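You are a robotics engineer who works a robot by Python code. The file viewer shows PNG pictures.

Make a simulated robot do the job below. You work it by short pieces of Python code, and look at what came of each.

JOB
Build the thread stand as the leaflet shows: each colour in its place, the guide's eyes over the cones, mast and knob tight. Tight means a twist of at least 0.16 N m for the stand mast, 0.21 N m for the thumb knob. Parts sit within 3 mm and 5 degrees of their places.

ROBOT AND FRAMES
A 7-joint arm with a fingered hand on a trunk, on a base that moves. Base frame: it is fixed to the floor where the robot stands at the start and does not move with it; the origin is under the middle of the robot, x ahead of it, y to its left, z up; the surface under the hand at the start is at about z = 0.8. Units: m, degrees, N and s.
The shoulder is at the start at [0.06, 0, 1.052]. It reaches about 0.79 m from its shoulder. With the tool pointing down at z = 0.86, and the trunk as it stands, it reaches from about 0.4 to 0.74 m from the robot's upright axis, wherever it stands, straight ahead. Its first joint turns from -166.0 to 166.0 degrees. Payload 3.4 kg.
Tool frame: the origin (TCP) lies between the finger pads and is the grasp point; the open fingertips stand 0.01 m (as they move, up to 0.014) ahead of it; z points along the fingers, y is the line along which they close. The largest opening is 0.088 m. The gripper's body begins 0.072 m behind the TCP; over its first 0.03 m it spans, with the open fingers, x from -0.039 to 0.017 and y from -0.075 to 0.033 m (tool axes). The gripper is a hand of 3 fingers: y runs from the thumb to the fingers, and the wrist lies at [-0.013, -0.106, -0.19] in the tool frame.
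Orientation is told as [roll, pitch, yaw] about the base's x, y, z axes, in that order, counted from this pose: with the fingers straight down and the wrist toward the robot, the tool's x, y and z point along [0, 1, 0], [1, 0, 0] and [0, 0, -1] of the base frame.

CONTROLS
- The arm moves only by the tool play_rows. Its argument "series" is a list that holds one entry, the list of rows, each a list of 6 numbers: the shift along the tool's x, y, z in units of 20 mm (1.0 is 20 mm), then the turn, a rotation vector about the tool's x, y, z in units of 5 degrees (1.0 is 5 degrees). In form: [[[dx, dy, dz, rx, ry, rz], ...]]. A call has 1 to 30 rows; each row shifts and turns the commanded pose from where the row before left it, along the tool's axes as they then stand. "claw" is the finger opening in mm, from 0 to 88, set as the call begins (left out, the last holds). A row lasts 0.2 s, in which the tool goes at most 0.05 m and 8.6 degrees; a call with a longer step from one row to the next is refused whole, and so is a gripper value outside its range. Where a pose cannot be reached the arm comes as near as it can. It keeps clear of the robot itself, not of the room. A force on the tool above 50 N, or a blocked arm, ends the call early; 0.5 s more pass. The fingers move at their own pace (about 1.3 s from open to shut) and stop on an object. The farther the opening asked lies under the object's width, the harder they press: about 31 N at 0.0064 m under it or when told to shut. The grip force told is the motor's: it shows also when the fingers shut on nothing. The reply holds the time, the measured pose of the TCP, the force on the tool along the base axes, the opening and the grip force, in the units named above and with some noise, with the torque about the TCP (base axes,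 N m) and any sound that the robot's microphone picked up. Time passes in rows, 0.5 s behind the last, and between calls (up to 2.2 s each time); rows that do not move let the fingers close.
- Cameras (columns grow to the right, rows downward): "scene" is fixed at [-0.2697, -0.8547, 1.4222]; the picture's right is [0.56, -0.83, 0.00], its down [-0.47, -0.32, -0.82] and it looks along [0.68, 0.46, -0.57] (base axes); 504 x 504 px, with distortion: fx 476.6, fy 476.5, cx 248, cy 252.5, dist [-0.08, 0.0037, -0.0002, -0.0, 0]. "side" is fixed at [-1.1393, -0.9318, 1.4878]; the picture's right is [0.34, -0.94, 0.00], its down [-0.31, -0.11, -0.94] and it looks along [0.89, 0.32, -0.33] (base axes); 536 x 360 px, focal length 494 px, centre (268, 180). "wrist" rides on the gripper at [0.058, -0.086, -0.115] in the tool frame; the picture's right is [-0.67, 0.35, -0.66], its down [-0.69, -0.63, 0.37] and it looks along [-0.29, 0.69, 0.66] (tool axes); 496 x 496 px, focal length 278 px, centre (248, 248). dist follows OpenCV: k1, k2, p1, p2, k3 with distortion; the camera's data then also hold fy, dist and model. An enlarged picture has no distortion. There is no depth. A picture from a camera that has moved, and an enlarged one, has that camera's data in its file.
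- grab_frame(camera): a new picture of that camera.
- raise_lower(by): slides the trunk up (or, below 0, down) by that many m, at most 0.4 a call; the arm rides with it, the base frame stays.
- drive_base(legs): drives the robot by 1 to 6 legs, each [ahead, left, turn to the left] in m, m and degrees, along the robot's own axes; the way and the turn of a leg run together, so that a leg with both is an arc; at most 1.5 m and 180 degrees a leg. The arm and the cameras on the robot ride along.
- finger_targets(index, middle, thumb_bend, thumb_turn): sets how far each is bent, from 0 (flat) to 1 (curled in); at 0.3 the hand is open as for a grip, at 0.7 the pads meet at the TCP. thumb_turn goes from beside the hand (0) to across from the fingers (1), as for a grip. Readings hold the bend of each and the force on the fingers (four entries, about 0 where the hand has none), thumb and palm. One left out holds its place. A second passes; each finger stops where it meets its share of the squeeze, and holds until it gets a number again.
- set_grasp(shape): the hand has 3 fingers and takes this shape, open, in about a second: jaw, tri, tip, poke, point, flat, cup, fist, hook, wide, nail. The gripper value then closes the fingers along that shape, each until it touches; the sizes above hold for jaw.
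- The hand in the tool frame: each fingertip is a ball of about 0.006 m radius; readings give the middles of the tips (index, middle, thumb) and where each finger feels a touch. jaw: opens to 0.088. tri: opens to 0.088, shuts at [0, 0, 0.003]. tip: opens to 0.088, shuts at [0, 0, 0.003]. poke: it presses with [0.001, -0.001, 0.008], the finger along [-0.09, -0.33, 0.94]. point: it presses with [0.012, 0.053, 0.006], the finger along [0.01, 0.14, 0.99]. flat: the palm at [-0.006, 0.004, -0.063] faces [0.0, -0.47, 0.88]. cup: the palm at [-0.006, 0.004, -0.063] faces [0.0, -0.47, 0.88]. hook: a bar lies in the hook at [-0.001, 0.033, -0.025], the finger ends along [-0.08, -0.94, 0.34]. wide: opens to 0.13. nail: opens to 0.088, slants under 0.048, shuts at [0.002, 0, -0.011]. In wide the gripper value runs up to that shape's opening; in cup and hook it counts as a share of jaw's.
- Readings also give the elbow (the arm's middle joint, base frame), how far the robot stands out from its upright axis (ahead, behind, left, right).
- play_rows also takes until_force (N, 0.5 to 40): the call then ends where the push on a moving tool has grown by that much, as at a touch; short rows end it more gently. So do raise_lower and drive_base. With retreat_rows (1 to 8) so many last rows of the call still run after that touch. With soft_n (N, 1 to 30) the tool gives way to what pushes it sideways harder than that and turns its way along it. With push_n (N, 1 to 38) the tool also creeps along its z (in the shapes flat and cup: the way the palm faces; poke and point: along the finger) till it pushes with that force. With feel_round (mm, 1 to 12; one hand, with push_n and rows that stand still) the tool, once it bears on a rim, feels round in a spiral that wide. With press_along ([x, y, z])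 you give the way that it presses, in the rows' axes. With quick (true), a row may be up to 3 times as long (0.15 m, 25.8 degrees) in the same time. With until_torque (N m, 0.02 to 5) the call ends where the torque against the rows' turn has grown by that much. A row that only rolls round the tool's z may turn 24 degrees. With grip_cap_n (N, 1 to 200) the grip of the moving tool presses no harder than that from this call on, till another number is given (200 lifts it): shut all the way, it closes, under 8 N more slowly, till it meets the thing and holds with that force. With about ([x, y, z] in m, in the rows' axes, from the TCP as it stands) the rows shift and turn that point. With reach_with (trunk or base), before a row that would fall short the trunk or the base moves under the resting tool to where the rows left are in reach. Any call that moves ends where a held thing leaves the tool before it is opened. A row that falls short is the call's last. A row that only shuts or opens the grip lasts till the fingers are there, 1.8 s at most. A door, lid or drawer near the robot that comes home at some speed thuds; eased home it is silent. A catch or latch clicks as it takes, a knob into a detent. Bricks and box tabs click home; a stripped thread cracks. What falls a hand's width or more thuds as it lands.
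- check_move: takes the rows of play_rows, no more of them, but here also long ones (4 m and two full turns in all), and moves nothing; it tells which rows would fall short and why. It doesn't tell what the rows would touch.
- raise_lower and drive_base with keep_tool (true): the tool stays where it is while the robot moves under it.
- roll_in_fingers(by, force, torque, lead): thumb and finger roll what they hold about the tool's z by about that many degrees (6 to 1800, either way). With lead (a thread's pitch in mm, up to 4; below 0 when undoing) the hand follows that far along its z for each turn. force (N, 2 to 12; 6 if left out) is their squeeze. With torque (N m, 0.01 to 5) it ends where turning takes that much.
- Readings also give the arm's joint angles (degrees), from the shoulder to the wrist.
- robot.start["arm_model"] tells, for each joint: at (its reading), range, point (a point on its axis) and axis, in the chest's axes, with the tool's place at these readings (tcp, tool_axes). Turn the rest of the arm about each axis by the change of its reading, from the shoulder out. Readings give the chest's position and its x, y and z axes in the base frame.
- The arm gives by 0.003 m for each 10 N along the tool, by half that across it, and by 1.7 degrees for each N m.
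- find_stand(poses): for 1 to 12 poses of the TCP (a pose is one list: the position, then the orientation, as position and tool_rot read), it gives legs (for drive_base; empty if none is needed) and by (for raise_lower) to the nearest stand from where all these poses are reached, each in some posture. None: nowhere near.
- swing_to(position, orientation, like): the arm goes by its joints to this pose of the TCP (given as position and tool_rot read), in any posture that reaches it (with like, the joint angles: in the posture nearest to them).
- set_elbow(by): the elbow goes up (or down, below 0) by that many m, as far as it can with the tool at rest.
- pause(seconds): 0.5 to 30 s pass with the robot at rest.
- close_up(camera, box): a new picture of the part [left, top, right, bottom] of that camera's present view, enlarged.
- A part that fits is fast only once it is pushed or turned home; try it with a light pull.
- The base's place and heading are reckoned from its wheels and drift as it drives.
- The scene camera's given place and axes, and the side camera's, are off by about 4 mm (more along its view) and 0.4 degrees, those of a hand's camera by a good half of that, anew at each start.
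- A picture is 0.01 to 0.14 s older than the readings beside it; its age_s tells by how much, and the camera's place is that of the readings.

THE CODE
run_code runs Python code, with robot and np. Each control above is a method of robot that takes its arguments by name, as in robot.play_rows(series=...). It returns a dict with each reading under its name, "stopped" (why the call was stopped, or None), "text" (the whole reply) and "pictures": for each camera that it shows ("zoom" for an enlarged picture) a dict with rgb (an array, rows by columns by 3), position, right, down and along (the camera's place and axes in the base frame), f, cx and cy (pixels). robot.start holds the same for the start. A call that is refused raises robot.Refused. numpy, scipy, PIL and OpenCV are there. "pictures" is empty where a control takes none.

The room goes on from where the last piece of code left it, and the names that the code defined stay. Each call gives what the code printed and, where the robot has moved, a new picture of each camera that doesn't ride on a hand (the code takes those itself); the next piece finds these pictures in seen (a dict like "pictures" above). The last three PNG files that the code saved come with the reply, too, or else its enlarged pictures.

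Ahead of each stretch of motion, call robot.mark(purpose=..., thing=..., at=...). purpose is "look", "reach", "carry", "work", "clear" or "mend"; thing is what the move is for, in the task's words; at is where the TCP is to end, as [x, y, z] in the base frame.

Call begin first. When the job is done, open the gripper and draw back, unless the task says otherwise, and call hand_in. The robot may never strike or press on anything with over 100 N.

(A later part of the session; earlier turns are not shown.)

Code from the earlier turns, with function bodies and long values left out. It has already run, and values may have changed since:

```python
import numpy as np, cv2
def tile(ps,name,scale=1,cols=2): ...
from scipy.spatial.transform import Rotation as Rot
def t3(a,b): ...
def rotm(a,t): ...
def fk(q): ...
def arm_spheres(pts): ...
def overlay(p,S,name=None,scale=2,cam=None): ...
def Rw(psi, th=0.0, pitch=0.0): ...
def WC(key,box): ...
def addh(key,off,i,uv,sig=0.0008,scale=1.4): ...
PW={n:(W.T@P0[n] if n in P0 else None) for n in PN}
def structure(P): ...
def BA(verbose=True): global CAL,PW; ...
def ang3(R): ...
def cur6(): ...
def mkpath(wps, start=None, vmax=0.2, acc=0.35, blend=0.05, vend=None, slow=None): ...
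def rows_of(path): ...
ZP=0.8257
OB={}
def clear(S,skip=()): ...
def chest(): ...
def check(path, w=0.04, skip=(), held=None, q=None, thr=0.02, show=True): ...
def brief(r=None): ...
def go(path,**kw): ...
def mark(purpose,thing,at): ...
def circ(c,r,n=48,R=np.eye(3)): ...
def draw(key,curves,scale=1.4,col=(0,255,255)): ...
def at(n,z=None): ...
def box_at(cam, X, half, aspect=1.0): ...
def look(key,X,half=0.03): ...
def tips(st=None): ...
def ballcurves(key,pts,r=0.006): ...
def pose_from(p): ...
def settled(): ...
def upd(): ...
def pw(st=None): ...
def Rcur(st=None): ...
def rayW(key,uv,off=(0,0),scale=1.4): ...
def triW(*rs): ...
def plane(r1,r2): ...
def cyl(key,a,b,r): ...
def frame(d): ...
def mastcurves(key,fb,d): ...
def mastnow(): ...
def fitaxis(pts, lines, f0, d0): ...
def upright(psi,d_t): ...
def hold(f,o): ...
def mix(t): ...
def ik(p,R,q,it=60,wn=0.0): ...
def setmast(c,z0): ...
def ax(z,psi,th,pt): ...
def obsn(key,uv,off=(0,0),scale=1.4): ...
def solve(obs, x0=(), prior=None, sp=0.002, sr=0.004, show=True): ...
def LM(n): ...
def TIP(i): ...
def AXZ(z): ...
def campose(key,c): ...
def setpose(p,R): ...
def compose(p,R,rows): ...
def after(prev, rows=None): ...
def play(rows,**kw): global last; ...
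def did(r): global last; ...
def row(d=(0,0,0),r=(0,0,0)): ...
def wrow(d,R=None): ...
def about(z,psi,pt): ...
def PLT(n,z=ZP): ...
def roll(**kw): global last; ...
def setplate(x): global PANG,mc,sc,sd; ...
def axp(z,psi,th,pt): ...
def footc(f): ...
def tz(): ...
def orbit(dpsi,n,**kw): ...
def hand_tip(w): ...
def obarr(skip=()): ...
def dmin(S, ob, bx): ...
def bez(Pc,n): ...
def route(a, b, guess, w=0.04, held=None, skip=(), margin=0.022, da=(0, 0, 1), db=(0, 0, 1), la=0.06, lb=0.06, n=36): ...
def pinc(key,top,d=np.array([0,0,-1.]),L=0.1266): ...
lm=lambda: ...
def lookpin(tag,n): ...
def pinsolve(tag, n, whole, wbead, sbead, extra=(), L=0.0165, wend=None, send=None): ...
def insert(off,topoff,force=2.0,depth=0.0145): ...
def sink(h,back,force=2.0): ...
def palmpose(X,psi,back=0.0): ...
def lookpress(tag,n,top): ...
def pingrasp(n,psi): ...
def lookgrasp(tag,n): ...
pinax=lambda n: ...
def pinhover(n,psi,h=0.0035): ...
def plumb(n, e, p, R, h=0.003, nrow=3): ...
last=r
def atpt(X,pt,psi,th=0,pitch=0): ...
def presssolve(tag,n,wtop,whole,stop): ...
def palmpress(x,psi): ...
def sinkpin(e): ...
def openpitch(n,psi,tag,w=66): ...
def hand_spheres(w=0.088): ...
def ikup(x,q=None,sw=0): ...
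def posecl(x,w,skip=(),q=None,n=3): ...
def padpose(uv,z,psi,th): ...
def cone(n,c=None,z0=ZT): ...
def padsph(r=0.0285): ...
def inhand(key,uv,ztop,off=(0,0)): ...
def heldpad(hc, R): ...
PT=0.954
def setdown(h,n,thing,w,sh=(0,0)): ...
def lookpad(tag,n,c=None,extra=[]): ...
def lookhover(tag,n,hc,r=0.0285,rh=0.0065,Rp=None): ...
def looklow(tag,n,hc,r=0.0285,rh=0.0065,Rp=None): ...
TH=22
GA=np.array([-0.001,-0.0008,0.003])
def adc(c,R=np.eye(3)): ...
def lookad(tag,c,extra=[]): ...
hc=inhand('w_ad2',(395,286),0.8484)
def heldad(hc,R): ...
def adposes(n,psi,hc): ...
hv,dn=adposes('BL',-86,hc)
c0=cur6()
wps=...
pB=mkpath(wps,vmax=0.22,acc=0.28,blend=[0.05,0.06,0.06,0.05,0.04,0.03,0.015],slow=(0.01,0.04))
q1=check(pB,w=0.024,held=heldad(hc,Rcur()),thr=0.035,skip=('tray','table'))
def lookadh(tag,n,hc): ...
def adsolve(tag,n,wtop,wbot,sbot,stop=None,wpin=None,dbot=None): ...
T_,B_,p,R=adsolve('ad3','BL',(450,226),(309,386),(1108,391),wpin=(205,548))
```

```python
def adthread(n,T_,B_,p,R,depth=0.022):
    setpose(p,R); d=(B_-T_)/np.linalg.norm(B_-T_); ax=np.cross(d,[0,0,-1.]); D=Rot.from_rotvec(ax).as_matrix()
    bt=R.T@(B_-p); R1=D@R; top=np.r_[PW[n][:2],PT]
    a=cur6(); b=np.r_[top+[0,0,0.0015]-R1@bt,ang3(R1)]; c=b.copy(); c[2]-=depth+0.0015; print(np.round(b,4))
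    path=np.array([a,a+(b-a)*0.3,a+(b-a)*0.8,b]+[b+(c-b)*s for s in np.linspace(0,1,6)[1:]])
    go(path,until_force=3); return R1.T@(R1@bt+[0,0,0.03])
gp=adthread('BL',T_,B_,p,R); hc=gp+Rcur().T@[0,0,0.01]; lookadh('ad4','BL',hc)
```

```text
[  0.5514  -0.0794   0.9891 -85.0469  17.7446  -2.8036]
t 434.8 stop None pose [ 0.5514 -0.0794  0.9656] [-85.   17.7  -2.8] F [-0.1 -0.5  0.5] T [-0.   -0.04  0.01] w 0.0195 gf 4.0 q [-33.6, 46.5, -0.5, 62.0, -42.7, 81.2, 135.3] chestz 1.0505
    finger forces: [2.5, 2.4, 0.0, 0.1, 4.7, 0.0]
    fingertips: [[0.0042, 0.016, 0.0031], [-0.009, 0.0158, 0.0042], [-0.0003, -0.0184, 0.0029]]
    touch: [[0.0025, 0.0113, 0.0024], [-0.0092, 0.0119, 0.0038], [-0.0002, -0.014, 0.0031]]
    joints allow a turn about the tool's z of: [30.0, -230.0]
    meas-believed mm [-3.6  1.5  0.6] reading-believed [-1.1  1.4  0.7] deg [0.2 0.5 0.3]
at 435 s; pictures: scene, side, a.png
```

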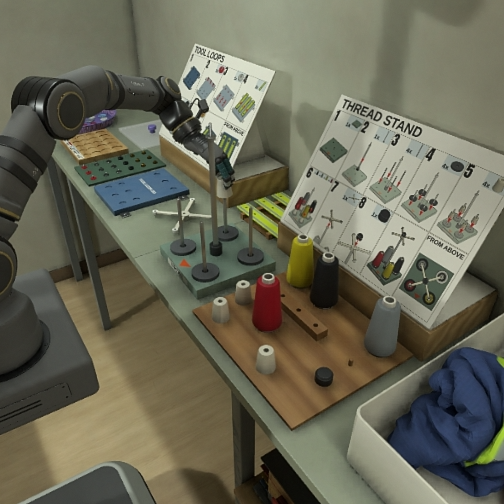

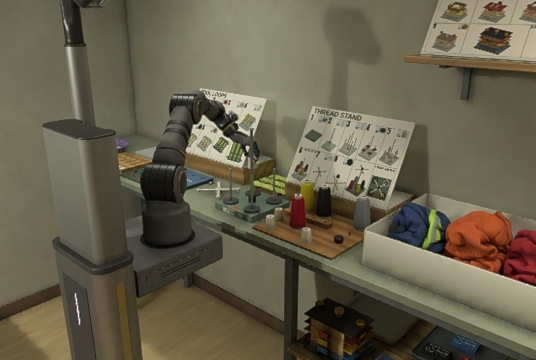

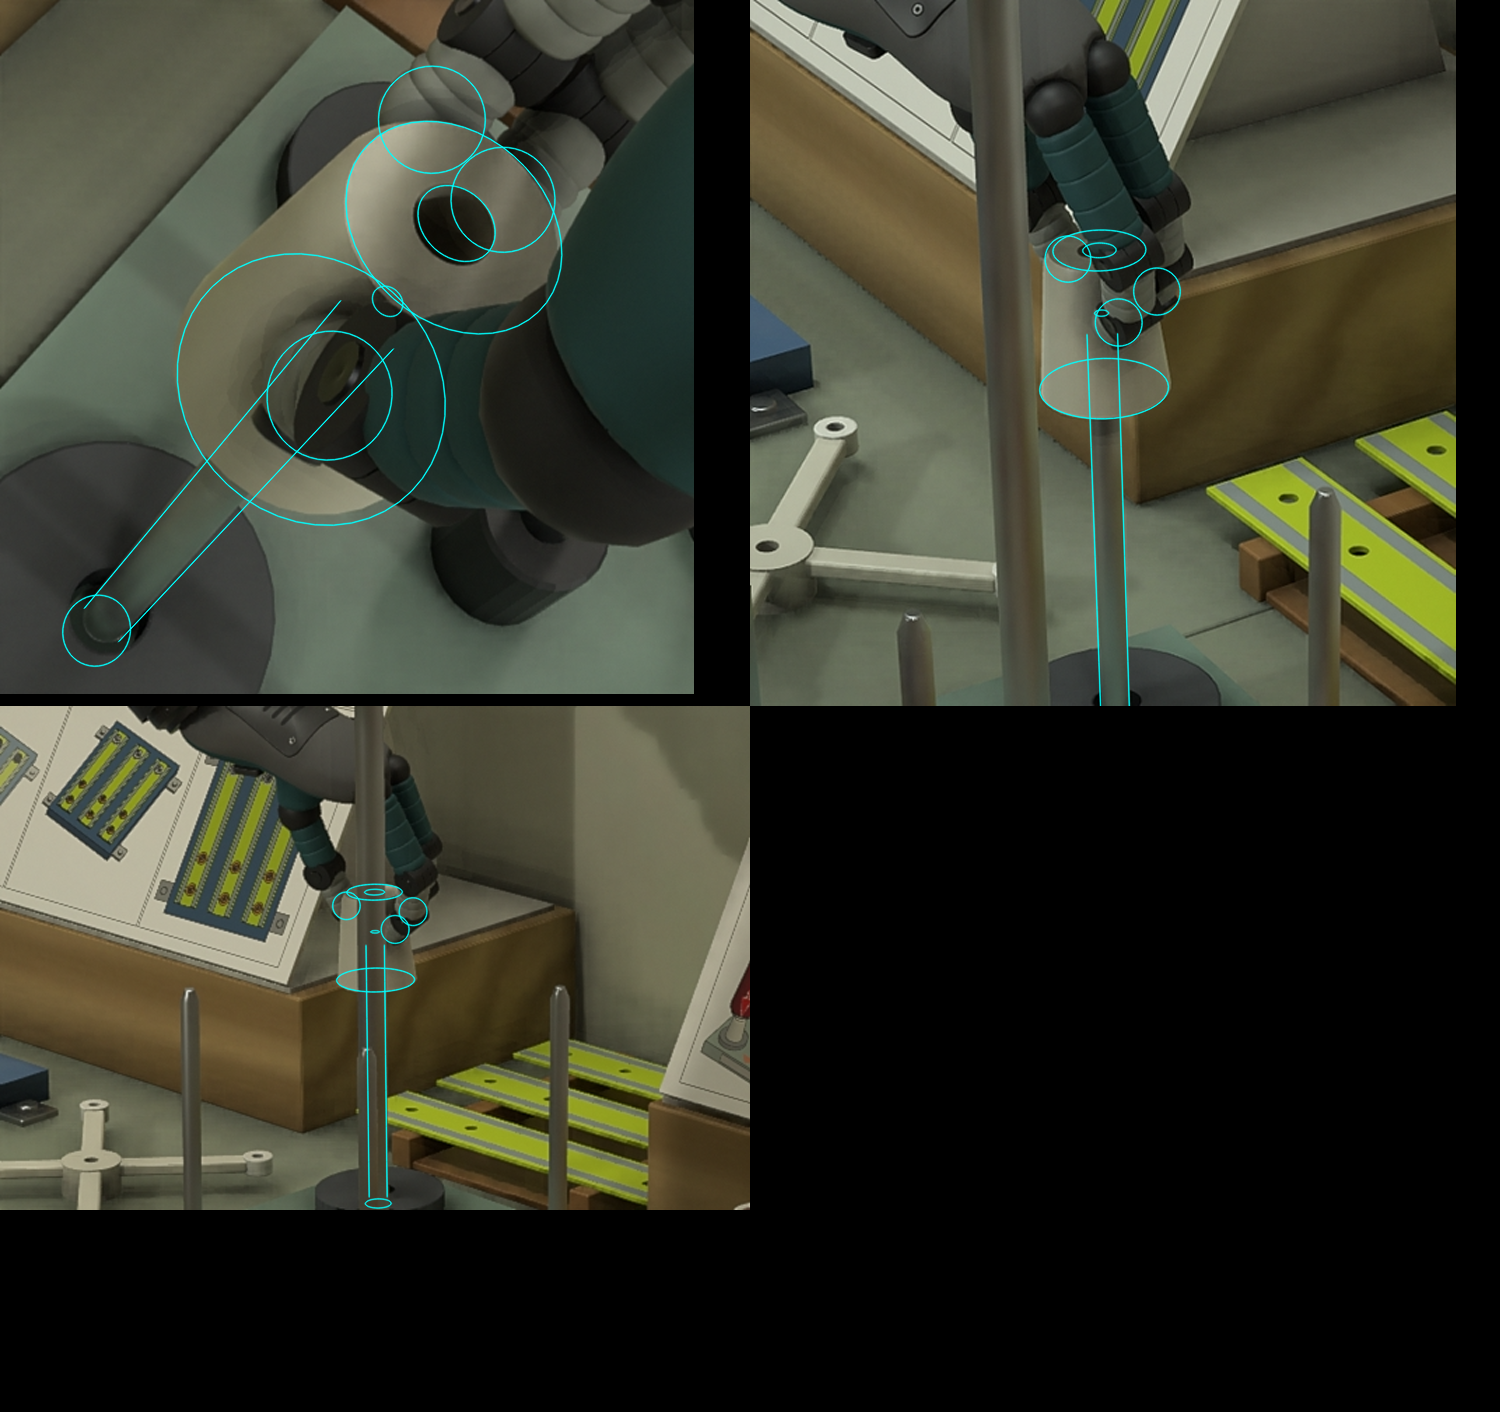

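```python
def adslide(n,gp,th1=21,w=42):
    a=cur6(); z1=ZP+0.008+0.03; zg=(pw()+Rcur()@gp)[2]
    m=atpt([*PW[n][:2],0.905],gp,a[3],th1,a[5]); lo=atpt([*PW[n][:2],z1+0.003],gp,a[3],th1,a[5])
    pth=mkpath([m,lo],vmax=0.08,acc=0.18,blend=0.015); check(pth,w=0.024,thr=0.02); go(pth)
    if np.linalg.norm(last['ft_force'])<3:
        z0=pw()[2]; play([wrow([0,0,-0.0015])]*3,until_force=3); print('down',round((z0-pw()[2])*1000,1))
adslide('BL',gp); lookad('ad5',PW['BL']+[0,0,0.048],extra=[circ(PW['BL']+[0,0,0.008],0.0285)])
```

```text
rows 9 ikerr 0.0 qend [-63  67 -53  68   4  62 124] margin 34.0 {'pBL': (6, 6)}
t 437.1 stop None pose [ 0.5512 -0.0795  0.8704] [-85.   21.   -2.8] F [ 0.9  0.2 -0.1] T [ 0.03 -0.01 -0.03] w 0.0218 gf 4.4 q [-35.6, 53.7, -3.0, 68.9, -45.2, 69.5, 147.6] chestz 1.0505
    finger forces: [2.0, 2.6, 0.0, 0.0, 4.9, 0.0]
    fingertips: [[0.0042, 0.016, 0.0031], [-0.0099, 0.0155, 0.0029], [0.0005, -0.018, 0.002]]
    touch: [[0.0026, 0.0119, 0.0028], [-0.0092, 0.0121, 0.0026], [-0.0012, -0.0129, 0.0031]]
    joints allow a turn about the tool's z of: [60.0, -100.0]
    meas-believed mm [-1.1  0.9  0.8] reading-believed [-0.1  1.9  0.5] deg [0.1 0.4 0.1]
t 438.0 stop None pose [ 0.5512 -0.0795  0.8659] [-85.   21.   -2.8] F [ 0.2 -0.3  0.6] T [0.04 0.01 0.02] w 0.0219 gf 4.5 q [-35.7, 54.2, -3.1, 68.7, -45.2, 69.2, 147.9] chestz 1.0505
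    finger forces: [2.1, 2.7, 0.0, 0.0, 4.8, 0.0]
    fingertips: [[0.0042, 0.016, 0.0031], [-0.0099, 0.0175, 0.0031], [0.0005, -0.018, 0.002]]
    touch: [[0.0035, 0.0122, 0.0039], [-0.0086, 0.0123, 0.0031], [-0.0009, -0.0133, 0.0035]]
    joints allow a turn about the tool's z of: [60.0, -100.0]
    meas-believed mm [-2.6  1.4  0.8] reading-believed [-0.4  1.   1.6] deg [0.2 0.4 0.1]
down 4.5
at 438 s; pictures: scene, side, a.png
```

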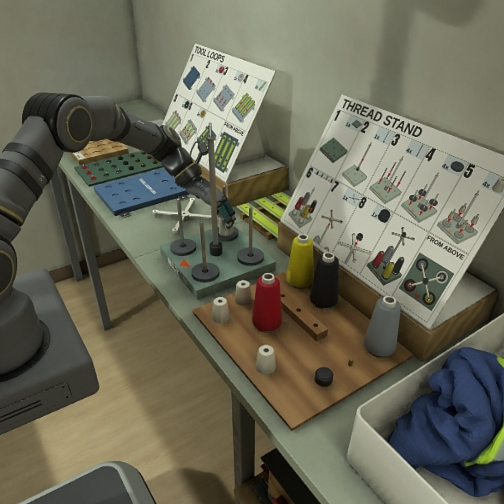

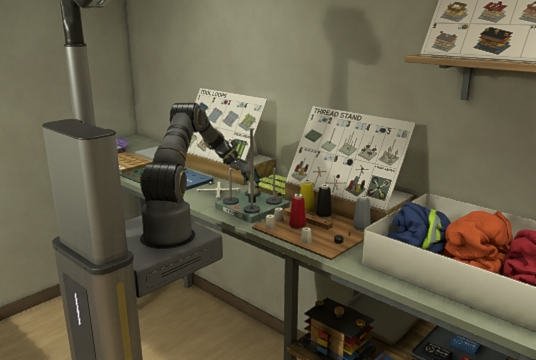

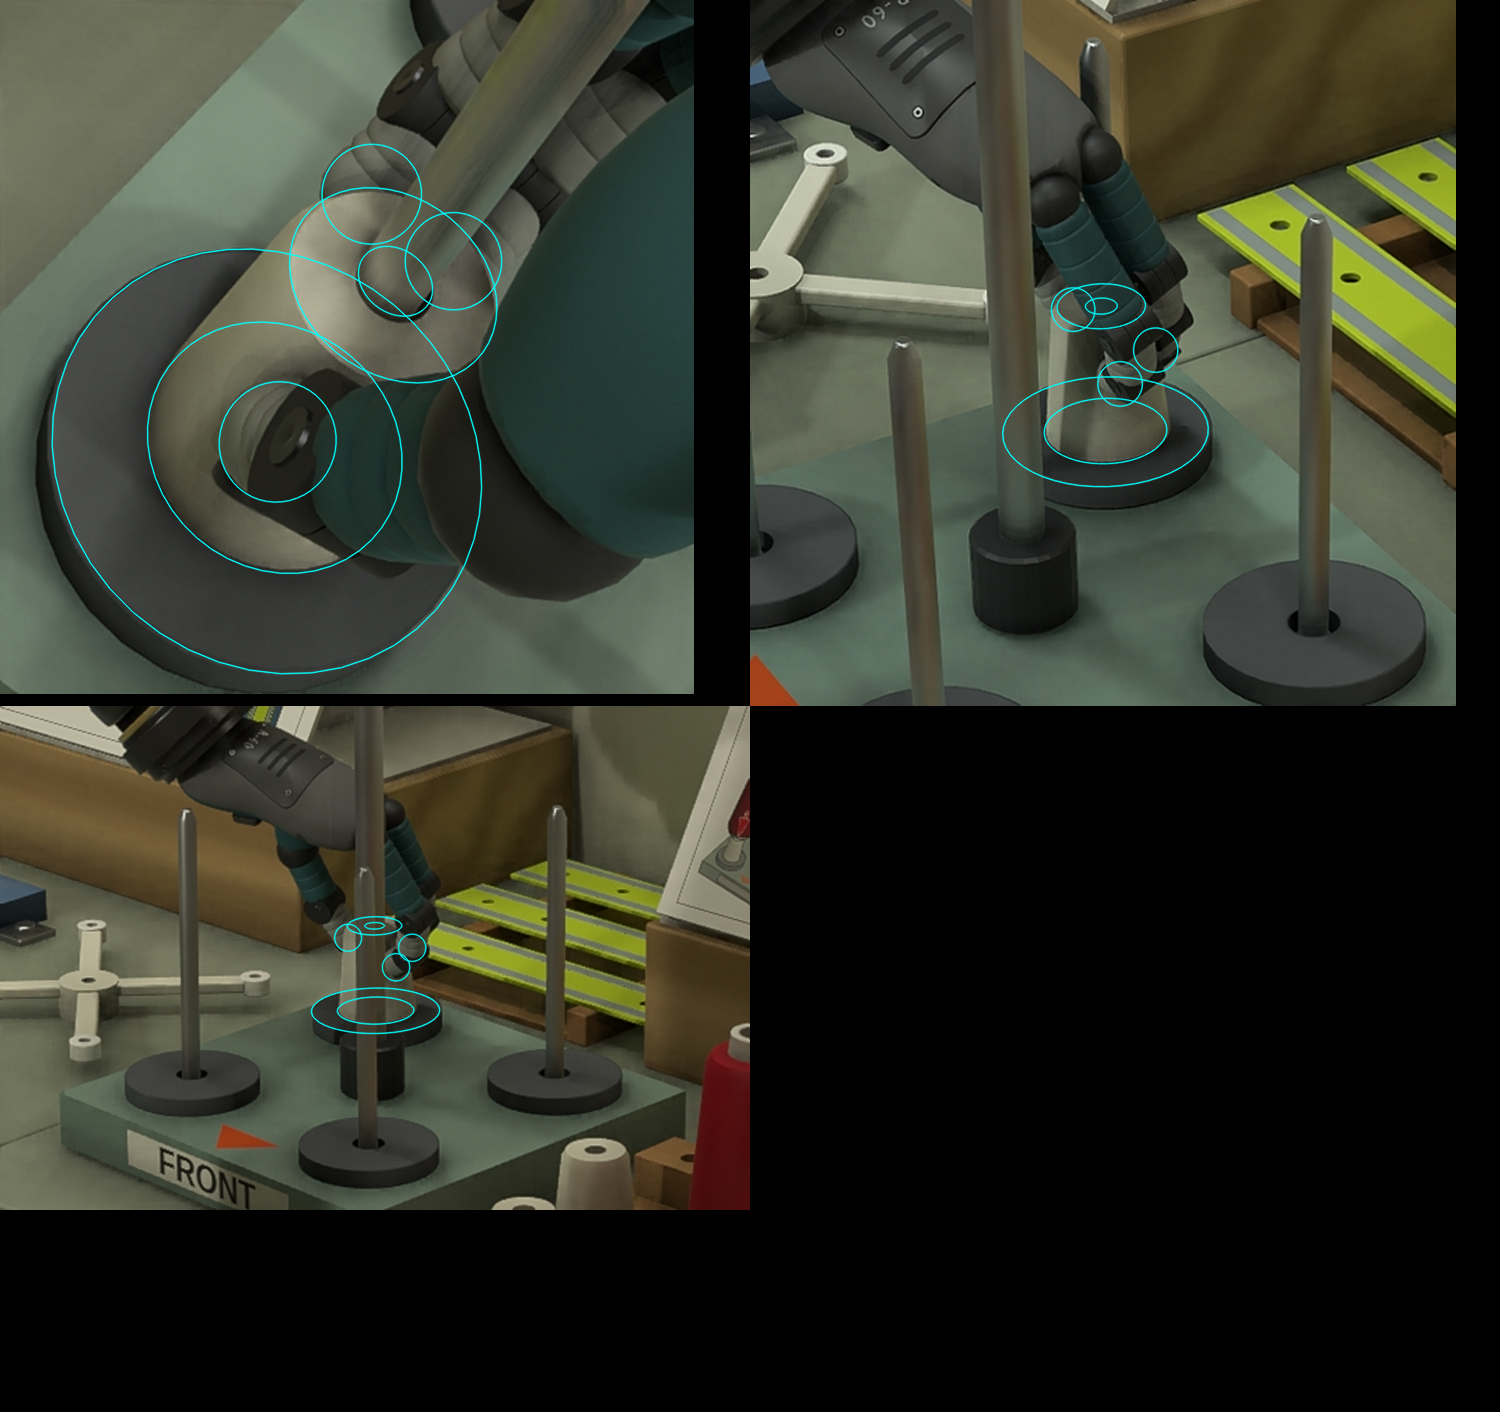

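```python
mark('clear','adapter',pw()); play([row()],claw=40)
OB['adBL']=(*PW['BL'][:2],ZP+0.008,ZP+0.048,0.017,0.0125)
for psi in (-30,-20,-10,0,10,20):
    x=atpt([*PW['adA'][:2],0.8484-0.010],GA,psi,24,0); q,e=ikup(x); print(psi,posecl(x,0.04,('adA','tray','table'),q),np.round(q).astype(int))
c0=cur6(); g=atpt([*PW['adA'][:2],0.8484-0.010],GA,5,24,0); pre=g.copy(); pre[2]=0.88
wps=[[c0[0]-0.002,c0[1]+0.002,0.975,-84,20,-2],[0.535,-0.048,0.99,-77,12,0],[0.47,-0.035,0.992,-60,6,2],[0.41,-0.10,0.992,-40,4,5],[0.41,-0.21,0.99,-15,10,5],[g[0]-0.004,g[1]+0.008,0.96,3,22,0],[g[0],g[1],0.91,5,24,0],pre]
pB=mkpath(wps,vmax=0.23,blend=[0.02,0.03,0.05,0.06,0.06,0.05,0.02]); q1=check(pB,w=0.04,thr=0.03); check(np.array([pre,(pre+g)/2,g]),w=0.04,q=q1,thr=0.03)
print(robot.check_move(series=[rows_of(pB)+rows_of(np.array([pre,g]))])['text'])
```

```text
t 439.4 stop None pose [ 0.5512 -0.0795  0.8659] [-85.   21.   -2.8] F [ 0.1  0.4 -0.1] T [ 0.01 -0.02 -0.01] w 0.0387 gf 0.0 q [-35.7, 54.2, -3.1, 68.7, -45.2, 69.2, 147.9] chestz 1.0505
    mean force: [0.14, -0.35, 0.57]
    finger forces: [0.0, 0.1, 0.0, 0.0, 0.1, 0.0]
    fingertips: [[0.0047, 0.0257, 0.0033], [-0.0104, 0.0256, 0.003], [0.0002, -0.0282, 0.0026]]
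    joints allow a turn about the tool's z of: [60.0, -100.0]
    meas-believed mm [-2.   0.9 -0.1] reading-believed [-0.8  2.   1.5] deg [0.2 0.4 0.1]
-30 [('red', 16), ('adB', 27), ('plate', 52)] [  17   17    0  144  155   25 -131]
-20 [('red', 11), ('adB', 23), ('plate', 56)] [  21   18    0  141  131   27 -120]
-10 [('red', 9), ('adB', 20), ('plate', 61)] [  25   20    0  137  111   30 -111]
0 [('red', 10), ('adB', 15), ('plate', 59)] [  27   23    0  132   94   34 -105]
10 [('red', 13), ('adB', 13), ('plate', 54)] [  28   26    0  126   81   40 -102]
20 [('red', 9), ('adB', 12), ('plate', 50)] [  29   29    0  120   71   45 -100]
rows 23 ikerr 0.0 qend [ -83  -54 -103  130  -41   18    3] margin 13.0 {'pBL': (6, 0), 'adBL': (6, 0), 'red': (15, 22), 'mast': (21, 0), 'adA': (23, 22), 'padBL': (23, 0), 'pFR': (24, 14), 'pFL': (27, 0)}
rows 2 ikerr 0.0 qend [ -89  -55 -112  129  -43   12    2] margin 17.0 {'adA': (5, 1), 'red': (12, 1), 'adB': (14, 1), 'tray': (21, 1), 'table': (27, 1)}
every row is in reach
fingertips at the last pose, as now bent (base frame): [[0.286, -0.435, 0.84], [0.282, -0.448, 0.834], [0.234, -0.423, 0.837]]
at 439 s; pictures: scene, side
```

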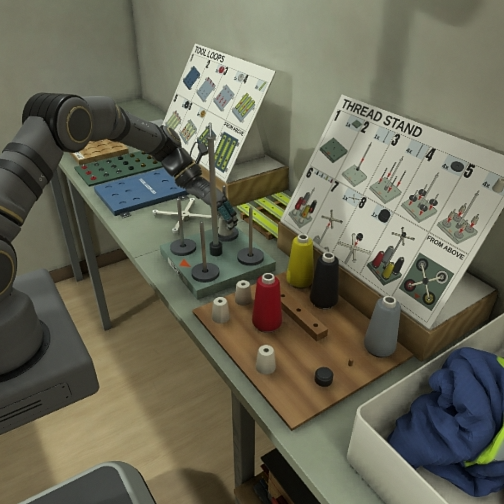

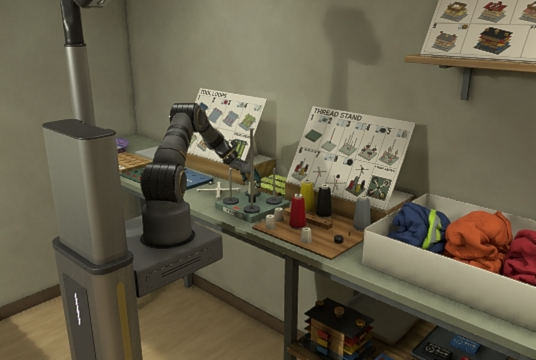

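```python
mark('reach','adapter',g); go(pB); lookad('aa',PW['adA'])
```

```text
t 445.2 stop None pose [ 0.4071 -0.2995  0.88  ] [ 5. 24. -0.] F [-0.9 -0.6 -0.5] T [ 0.04 -0.02  0.03] w 0.0389 gf 0.0 q [-94.0, -34.4, -117.4, 130.0, 36.3, 16.1, -64.1] chestz 1.0502
    finger forces: [0.1, 0.0, 0.0, 0.0, 0.1, 0.0]
    fingertips: [[0.0047, 0.0257, 0.0033], [-0.0104, 0.0256, 0.003], [0.0002, -0.0282, 0.0026]]
    joints allow a turn about the tool's z of: [30.0, -190.0]
    meas-believed mm [ 0.2 -0.1 -1.3] reading-believed [-0.4  1.4 -1.3] deg [ 0.3  0.1 -0.6]
at 445 s; pictures: scene, side, a.png
```

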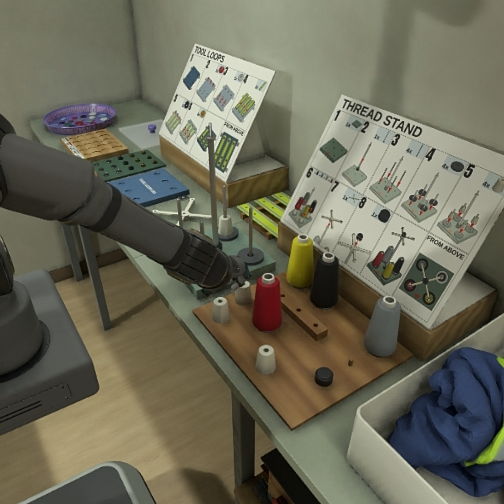

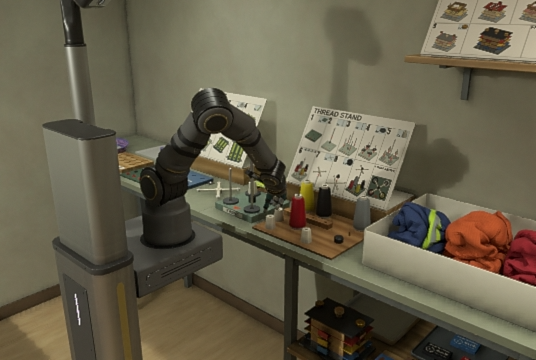

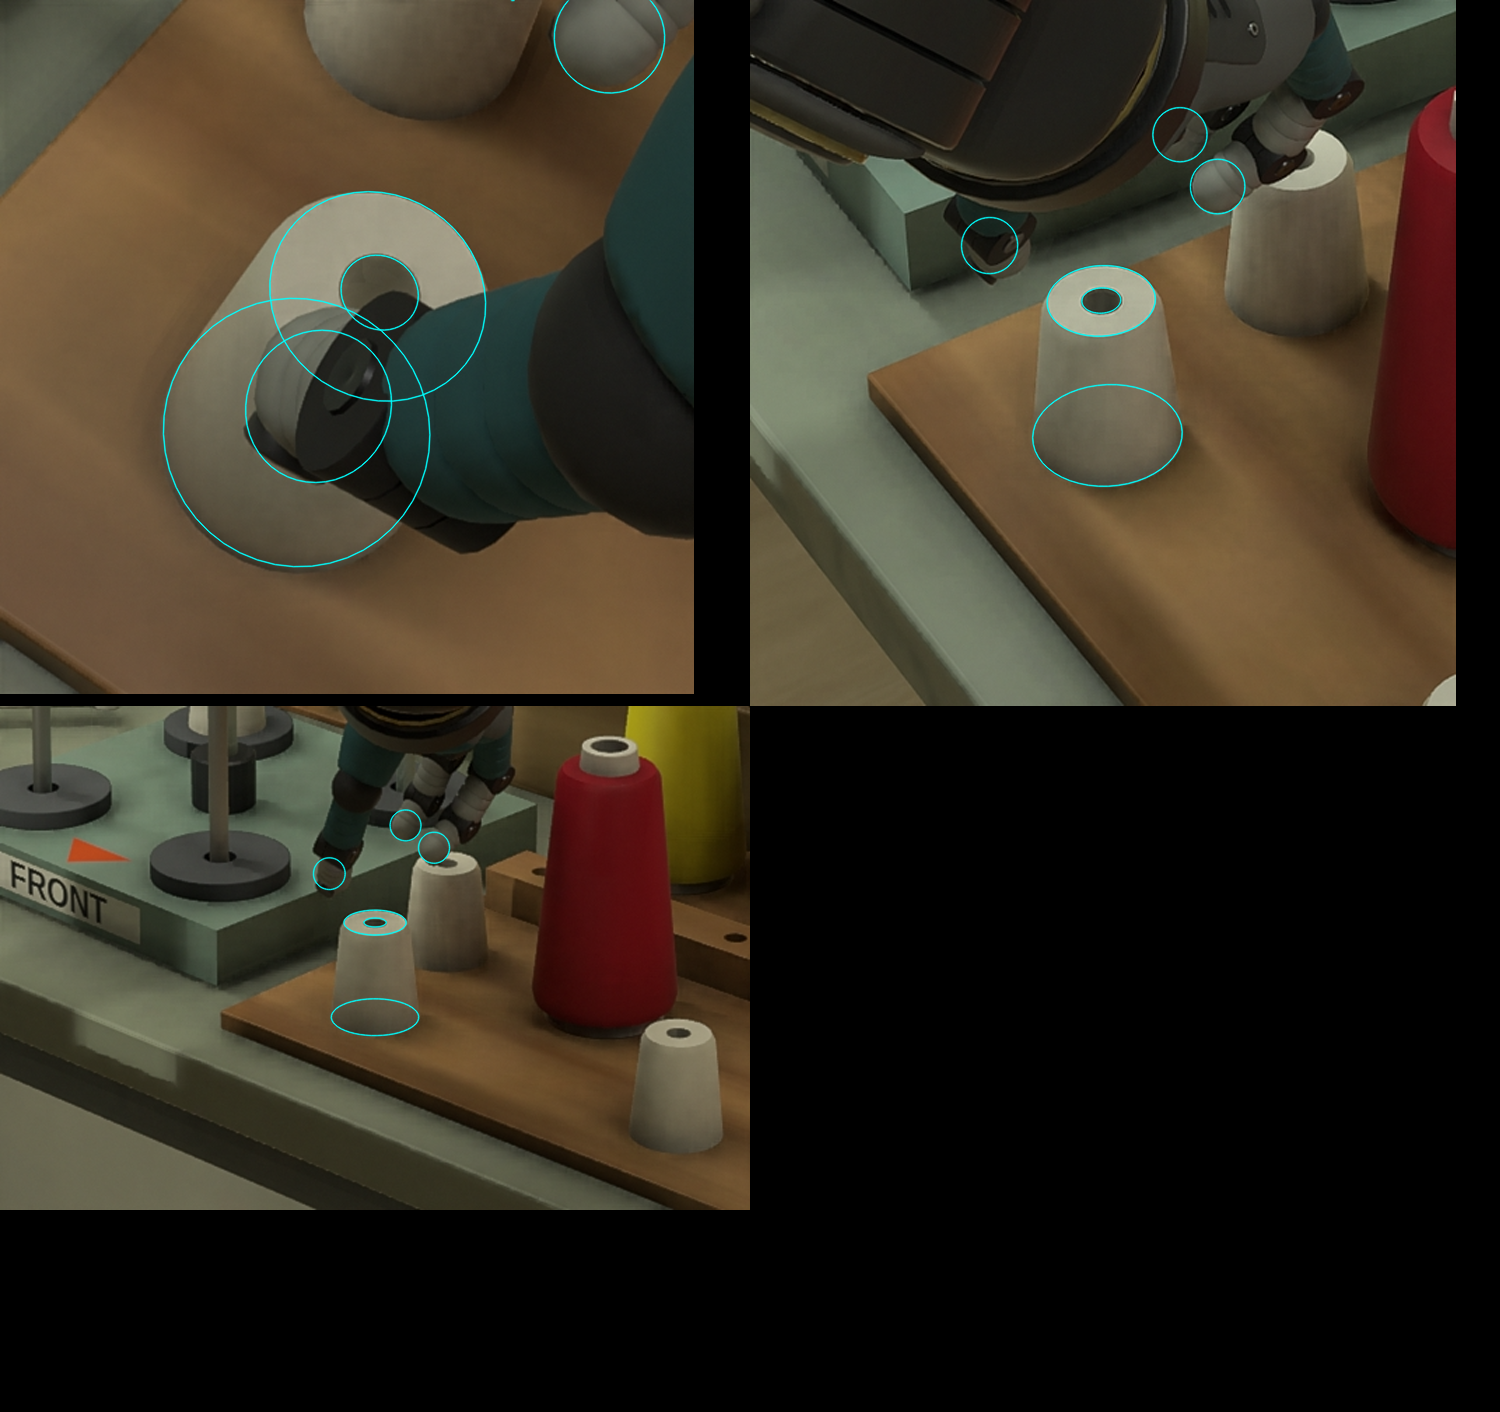

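```python
go(mkpath([g],vmax=0.08,acc=0.18)); play([row()]*2,claw=0,grip_cap_n=6); lookad('aa2',PW['adA']); OB.pop('adA',None)
```

```text
t 446.6 stop None pose [ 0.4071 -0.2995  0.8415] [ 5. 24.  0.] F [-0.3  0.3  0.1] T [-0.01 -0.03  0.  ] w 0.0389 gf 0.0 q [-97.2, -43.5, -121.8, 129.3, 33.2, 9.8, -67.5] chestz 1.0502
    finger forces: [0.0, 0.0, 0.0, 0.1, 0.1, 0.0]
    fingertips: [[0.0047, 0.0257, 0.0033], [-0.0104, 0.0256, 0.003], [0.0002, -0.0282, 0.0026]]
    joints allow a turn about the tool's z of: [30.0, -180.0]
    meas-believed mm [ 2.  -0.1 -0.3] reading-believed [-0.1  0.4 -0.6] deg [ 0.3  0.2 -0.5]
t 448.2 stop None pose [ 0.4071 -0.2995  0.8415] [ 5. 24.  0.] F [-0.3 -0.1 -0.3] T [ 0.04 -0.02 -0.01] w 0.0212 gf 6.0 q [-97.2, -43.5, -121.8, 129.3, 33.2, 9.7, -67.5] chestz 1.0502
    mean force: [-0.14, -0.01, 0.13]
    finger forces: [3.0, 2.0, 0.1, 0.0, 5.3, 0.0]
    fingertips: [[0.005, 0.0159, 0.0034], [-0.0094, 0.0172, 0.0027], [0.0003, -0.0184, 0.003]]
    touch: [[0.0035, 0.0126, 0.0029], [-0.0092, 0.013, 0.0032], [-0.0018, -0.0134, 0.0026]]
    joints allow a turn about the tool's z of: [30.0, -180.0]
    meas-believed mm [ 2.  -0.1 -0.3] reading-believed [ 0.   0.4 -0.5] deg [ 0.3  0.2 -0.5]
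at 448 s; pictures: scene, side, a.png
```

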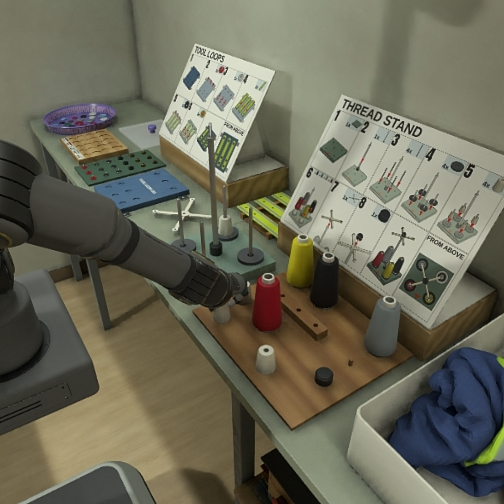

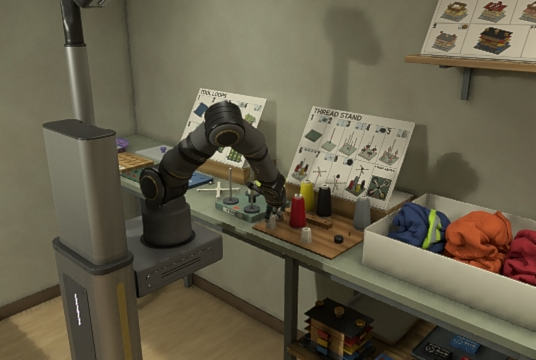

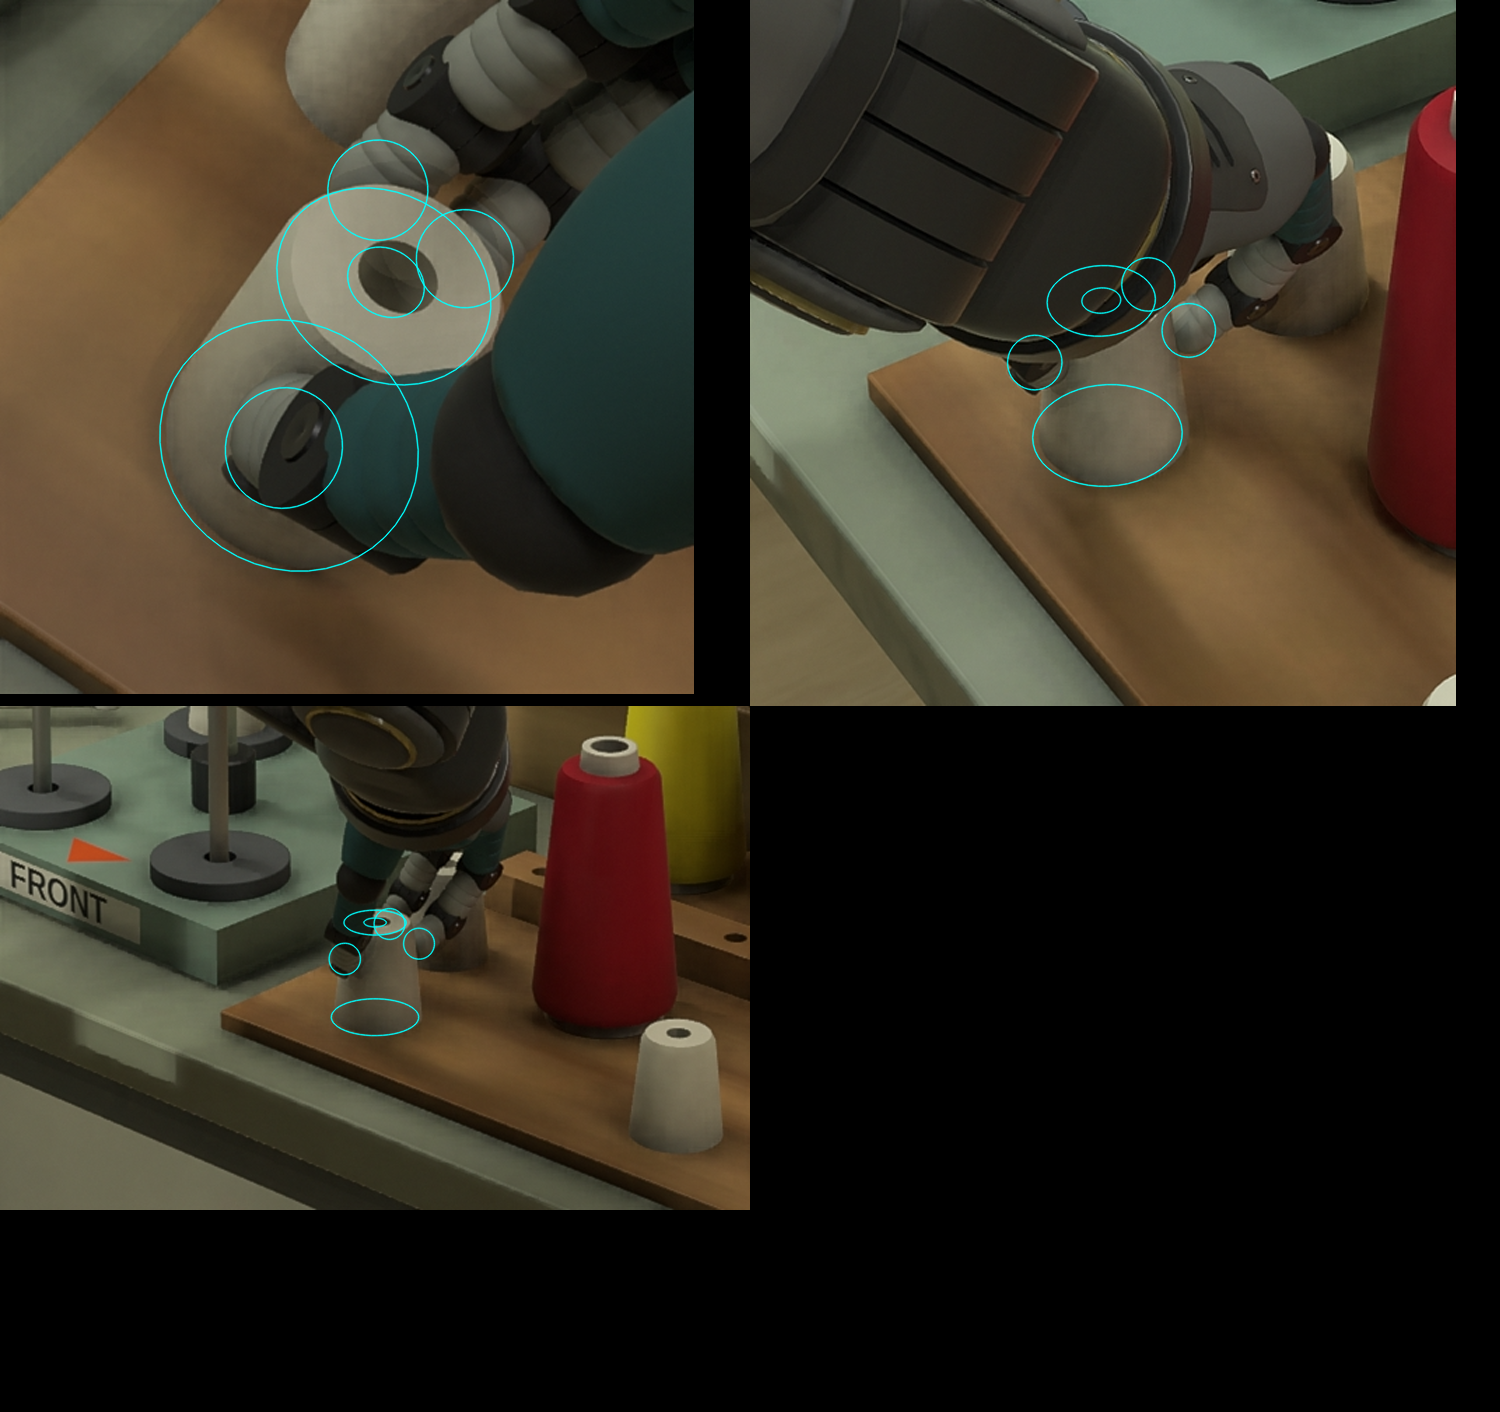

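```python
hc=inhand('w_aa2',(398,277),0.8484); print(hc*1000); c0=cur6()
def adposes(n,psi,hc,th=22): return atpt([*PW[n][:2],PT+0.004+0.04],hc,psi,th),atpt([*PW[n][:2],ZP+0.008+0.04],hc,psi,th)
for psi in (-55,-45,-5):
    hv,dn=adposes('FL',psi,hc,21)
    wps=[[c0[0]-0.003,c0[1]+0.003,0.97,5,23,0],[0.41,-0.22,1.015,5+(psi-5)*0.3,14,4],[0.41,-0.12,1.015,5+(psi-5)*0.8,15,3],[hv[0]-0.003,hv[1]-0.001,1.012,psi,21,0],hv]
    pB=mkpath(wps,vmax=0.2,acc=0.28,blend=[0.05,0.05,0.04,0.015],slow=(0.01,0.04)); print('psi',psi)
    q1=check(pB,w=0.024,held=heldad(hc,Rcur()),thr=0.03,skip=('tray','table'))
    p2=np.array([hv+(dn-hv)*s for s in np.linspace(0,1,7)]); check(p2,w=0.04,q=q1,thr=0.03)
    print(robot.check_move(series=[rows_of(pB)+rows_of(p2)])['text'][:200])
```

```text
[ 2.2524  0.4484 -6.4983]
psi -55
rows 19 ikerr 0.0 qend [-25   9  15 114 -54  54 133] margin 16.0 {'H:pFL': (5, 18), 'red': (13, 0), 'adB': (19, 0), 'pFL': (28, 18), 'H:pFR': (29, 10)}
rows 6 ikerr 0.0 qend [-58  27 -21 118 -59  35 152] margin 20.0 {'pFL': (7, 5), 'padFL': (21, 5), 'plate': (29, 5), 'mast': (29, 0)}
every row is in reach
fingertips at the last pose, as now bent (base frame): [[0.385, -0.253, 0.866], [0.373, -0.257, 0.861], [0.374, -0.221, 0.864]]
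psi -45
rows 18 ikerr 0.0 qend [-22   6  15 118 -55  44 125] margin 16.0 {'H:pFL': (5, 17), 'red': (13, 0), 'adB': (19, 0), 'pFL': (28, 17), 'H:pFR': (29, 9), 'mast': (30, 17)}
rows 6 ikerr 0.0 qend [-45  23 -10 123 -76  31 155] margin 17.0 {'pFL': (7, 5), 'padFL': (21, 5), 'mast': (26, 0), 'plate': (29, 5)}
every row is in reach
fingertips at the last pose, as now bent (base frame): [[0.388, -0.251, 0.866], [0.376, -0.257, 0.861], [0.371, -0.222, 0.864]]
psi -5
rows 16 ikerr 0.0 qend [-40   0 -20 124   0  14  33] margin 17.0 {'H:pFL': (5, 15), 'red': (13, 0), 'adB': (19, 0), 'mast': (20, 15), 'pFL': (28, 15), 'H:pFR': (29, 9)}
rows 6 ikerr 0.0 qend [ -9  19  12 129  16 -10  14] margin 18.0 {'pFL': (7, 5), 'mast': (18, 0), 'padFL': (21, 5), 'plate': (29, 5)}
every row is in reach
fingertips at the last pose, as now bent (base frame): [[0.393, -0.241, 0.866], [0.388, -0.253, 0.861], [0.361, -0.229, 0.864]]
at 448 s; pictures: scene, side
```

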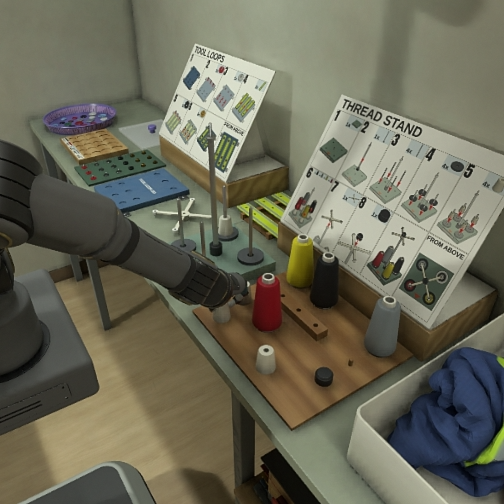

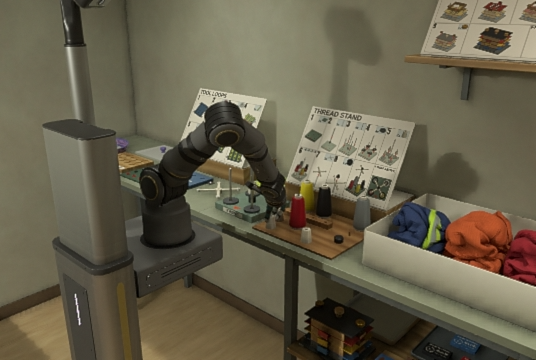

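```python
gp=hc-Rcur().T@[0,0,0.01]
def adhover(n,psi,gp,th=20,pitch=-2.5): return atpt([*PW[n][:2],PT+0.004+0.03],gp,psi,th,pitch)
psi=-50; hv=adhover('FL',psi,gp)
wps=[[c0[0]-0.003,c0[1]+0.003,0.97,5,23,0],[0.41,-0.22,1.015,5+(psi-5)*0.3,14,4],[0.41,-0.12,1.015,5+(psi-5)*0.8,15,2],[hv[0]-0.003,hv[1]-0.001,1.012,psi,hv[4],hv[5]],hv]
pB=mkpath(wps,vmax=0.2,acc=0.28,blend=[0.05,0.05,0.04,0.015],slow=(0.01,0.04)); check(pB,w=0.024,held=heldad(hc,Rcur()),thr=0.03,skip=('tray','table'))
mark('carry','adapter',[*PW['FL'][:2],0.867]); go(pB); hc=gp+Rcur().T@[0,0,0.01]; lookadh('aa3','FL',hc)
```

```text
rows 18 ikerr 0.0 qend [-23   9  17 115 -57  53 131] margin 16.0 {'H:pFL': (5, 17), 'red': (13, 0), 'adB': (19, 0), 'pFL': (29, 17), 'H:pFR': (29, 9)}
t 452.2 stop None pose [ 0.4406 -0.0748  0.9911] [-50.   20.   -2.5] F [-0.1 -0.4 -0.2] T [-0.04  0.01 -0.01] w 0.0215 gf 5.3 q [-11.3, 8.7, 29.3, 116.2, -59.6, 53.1, 133.3] chestz 1.0501
    finger forces: [2.3, 2.3, 0.1, 0.0, 5.0, 0.0]
    fingertips: [[0.0057, 0.0157, 0.0022], [-0.0094, 0.0172, 0.0027], [-0.0001, -0.0169, 0.0022]]
    touch: [[0.003, 0.0131, 0.0031], [-0.0092, 0.0138, 0.0042], [0.0, -0.0127, 0.0028]]
    joints allow a turn about the tool's z of: [130.0, -50.0]
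    meas-believed mm [-3.4  1.1 -0.6] reading-believed [-1.1 -0.   0.5] deg [ 0.6  0.7 -0.2]
at 452 s; pictures: scene, side, a.png
```

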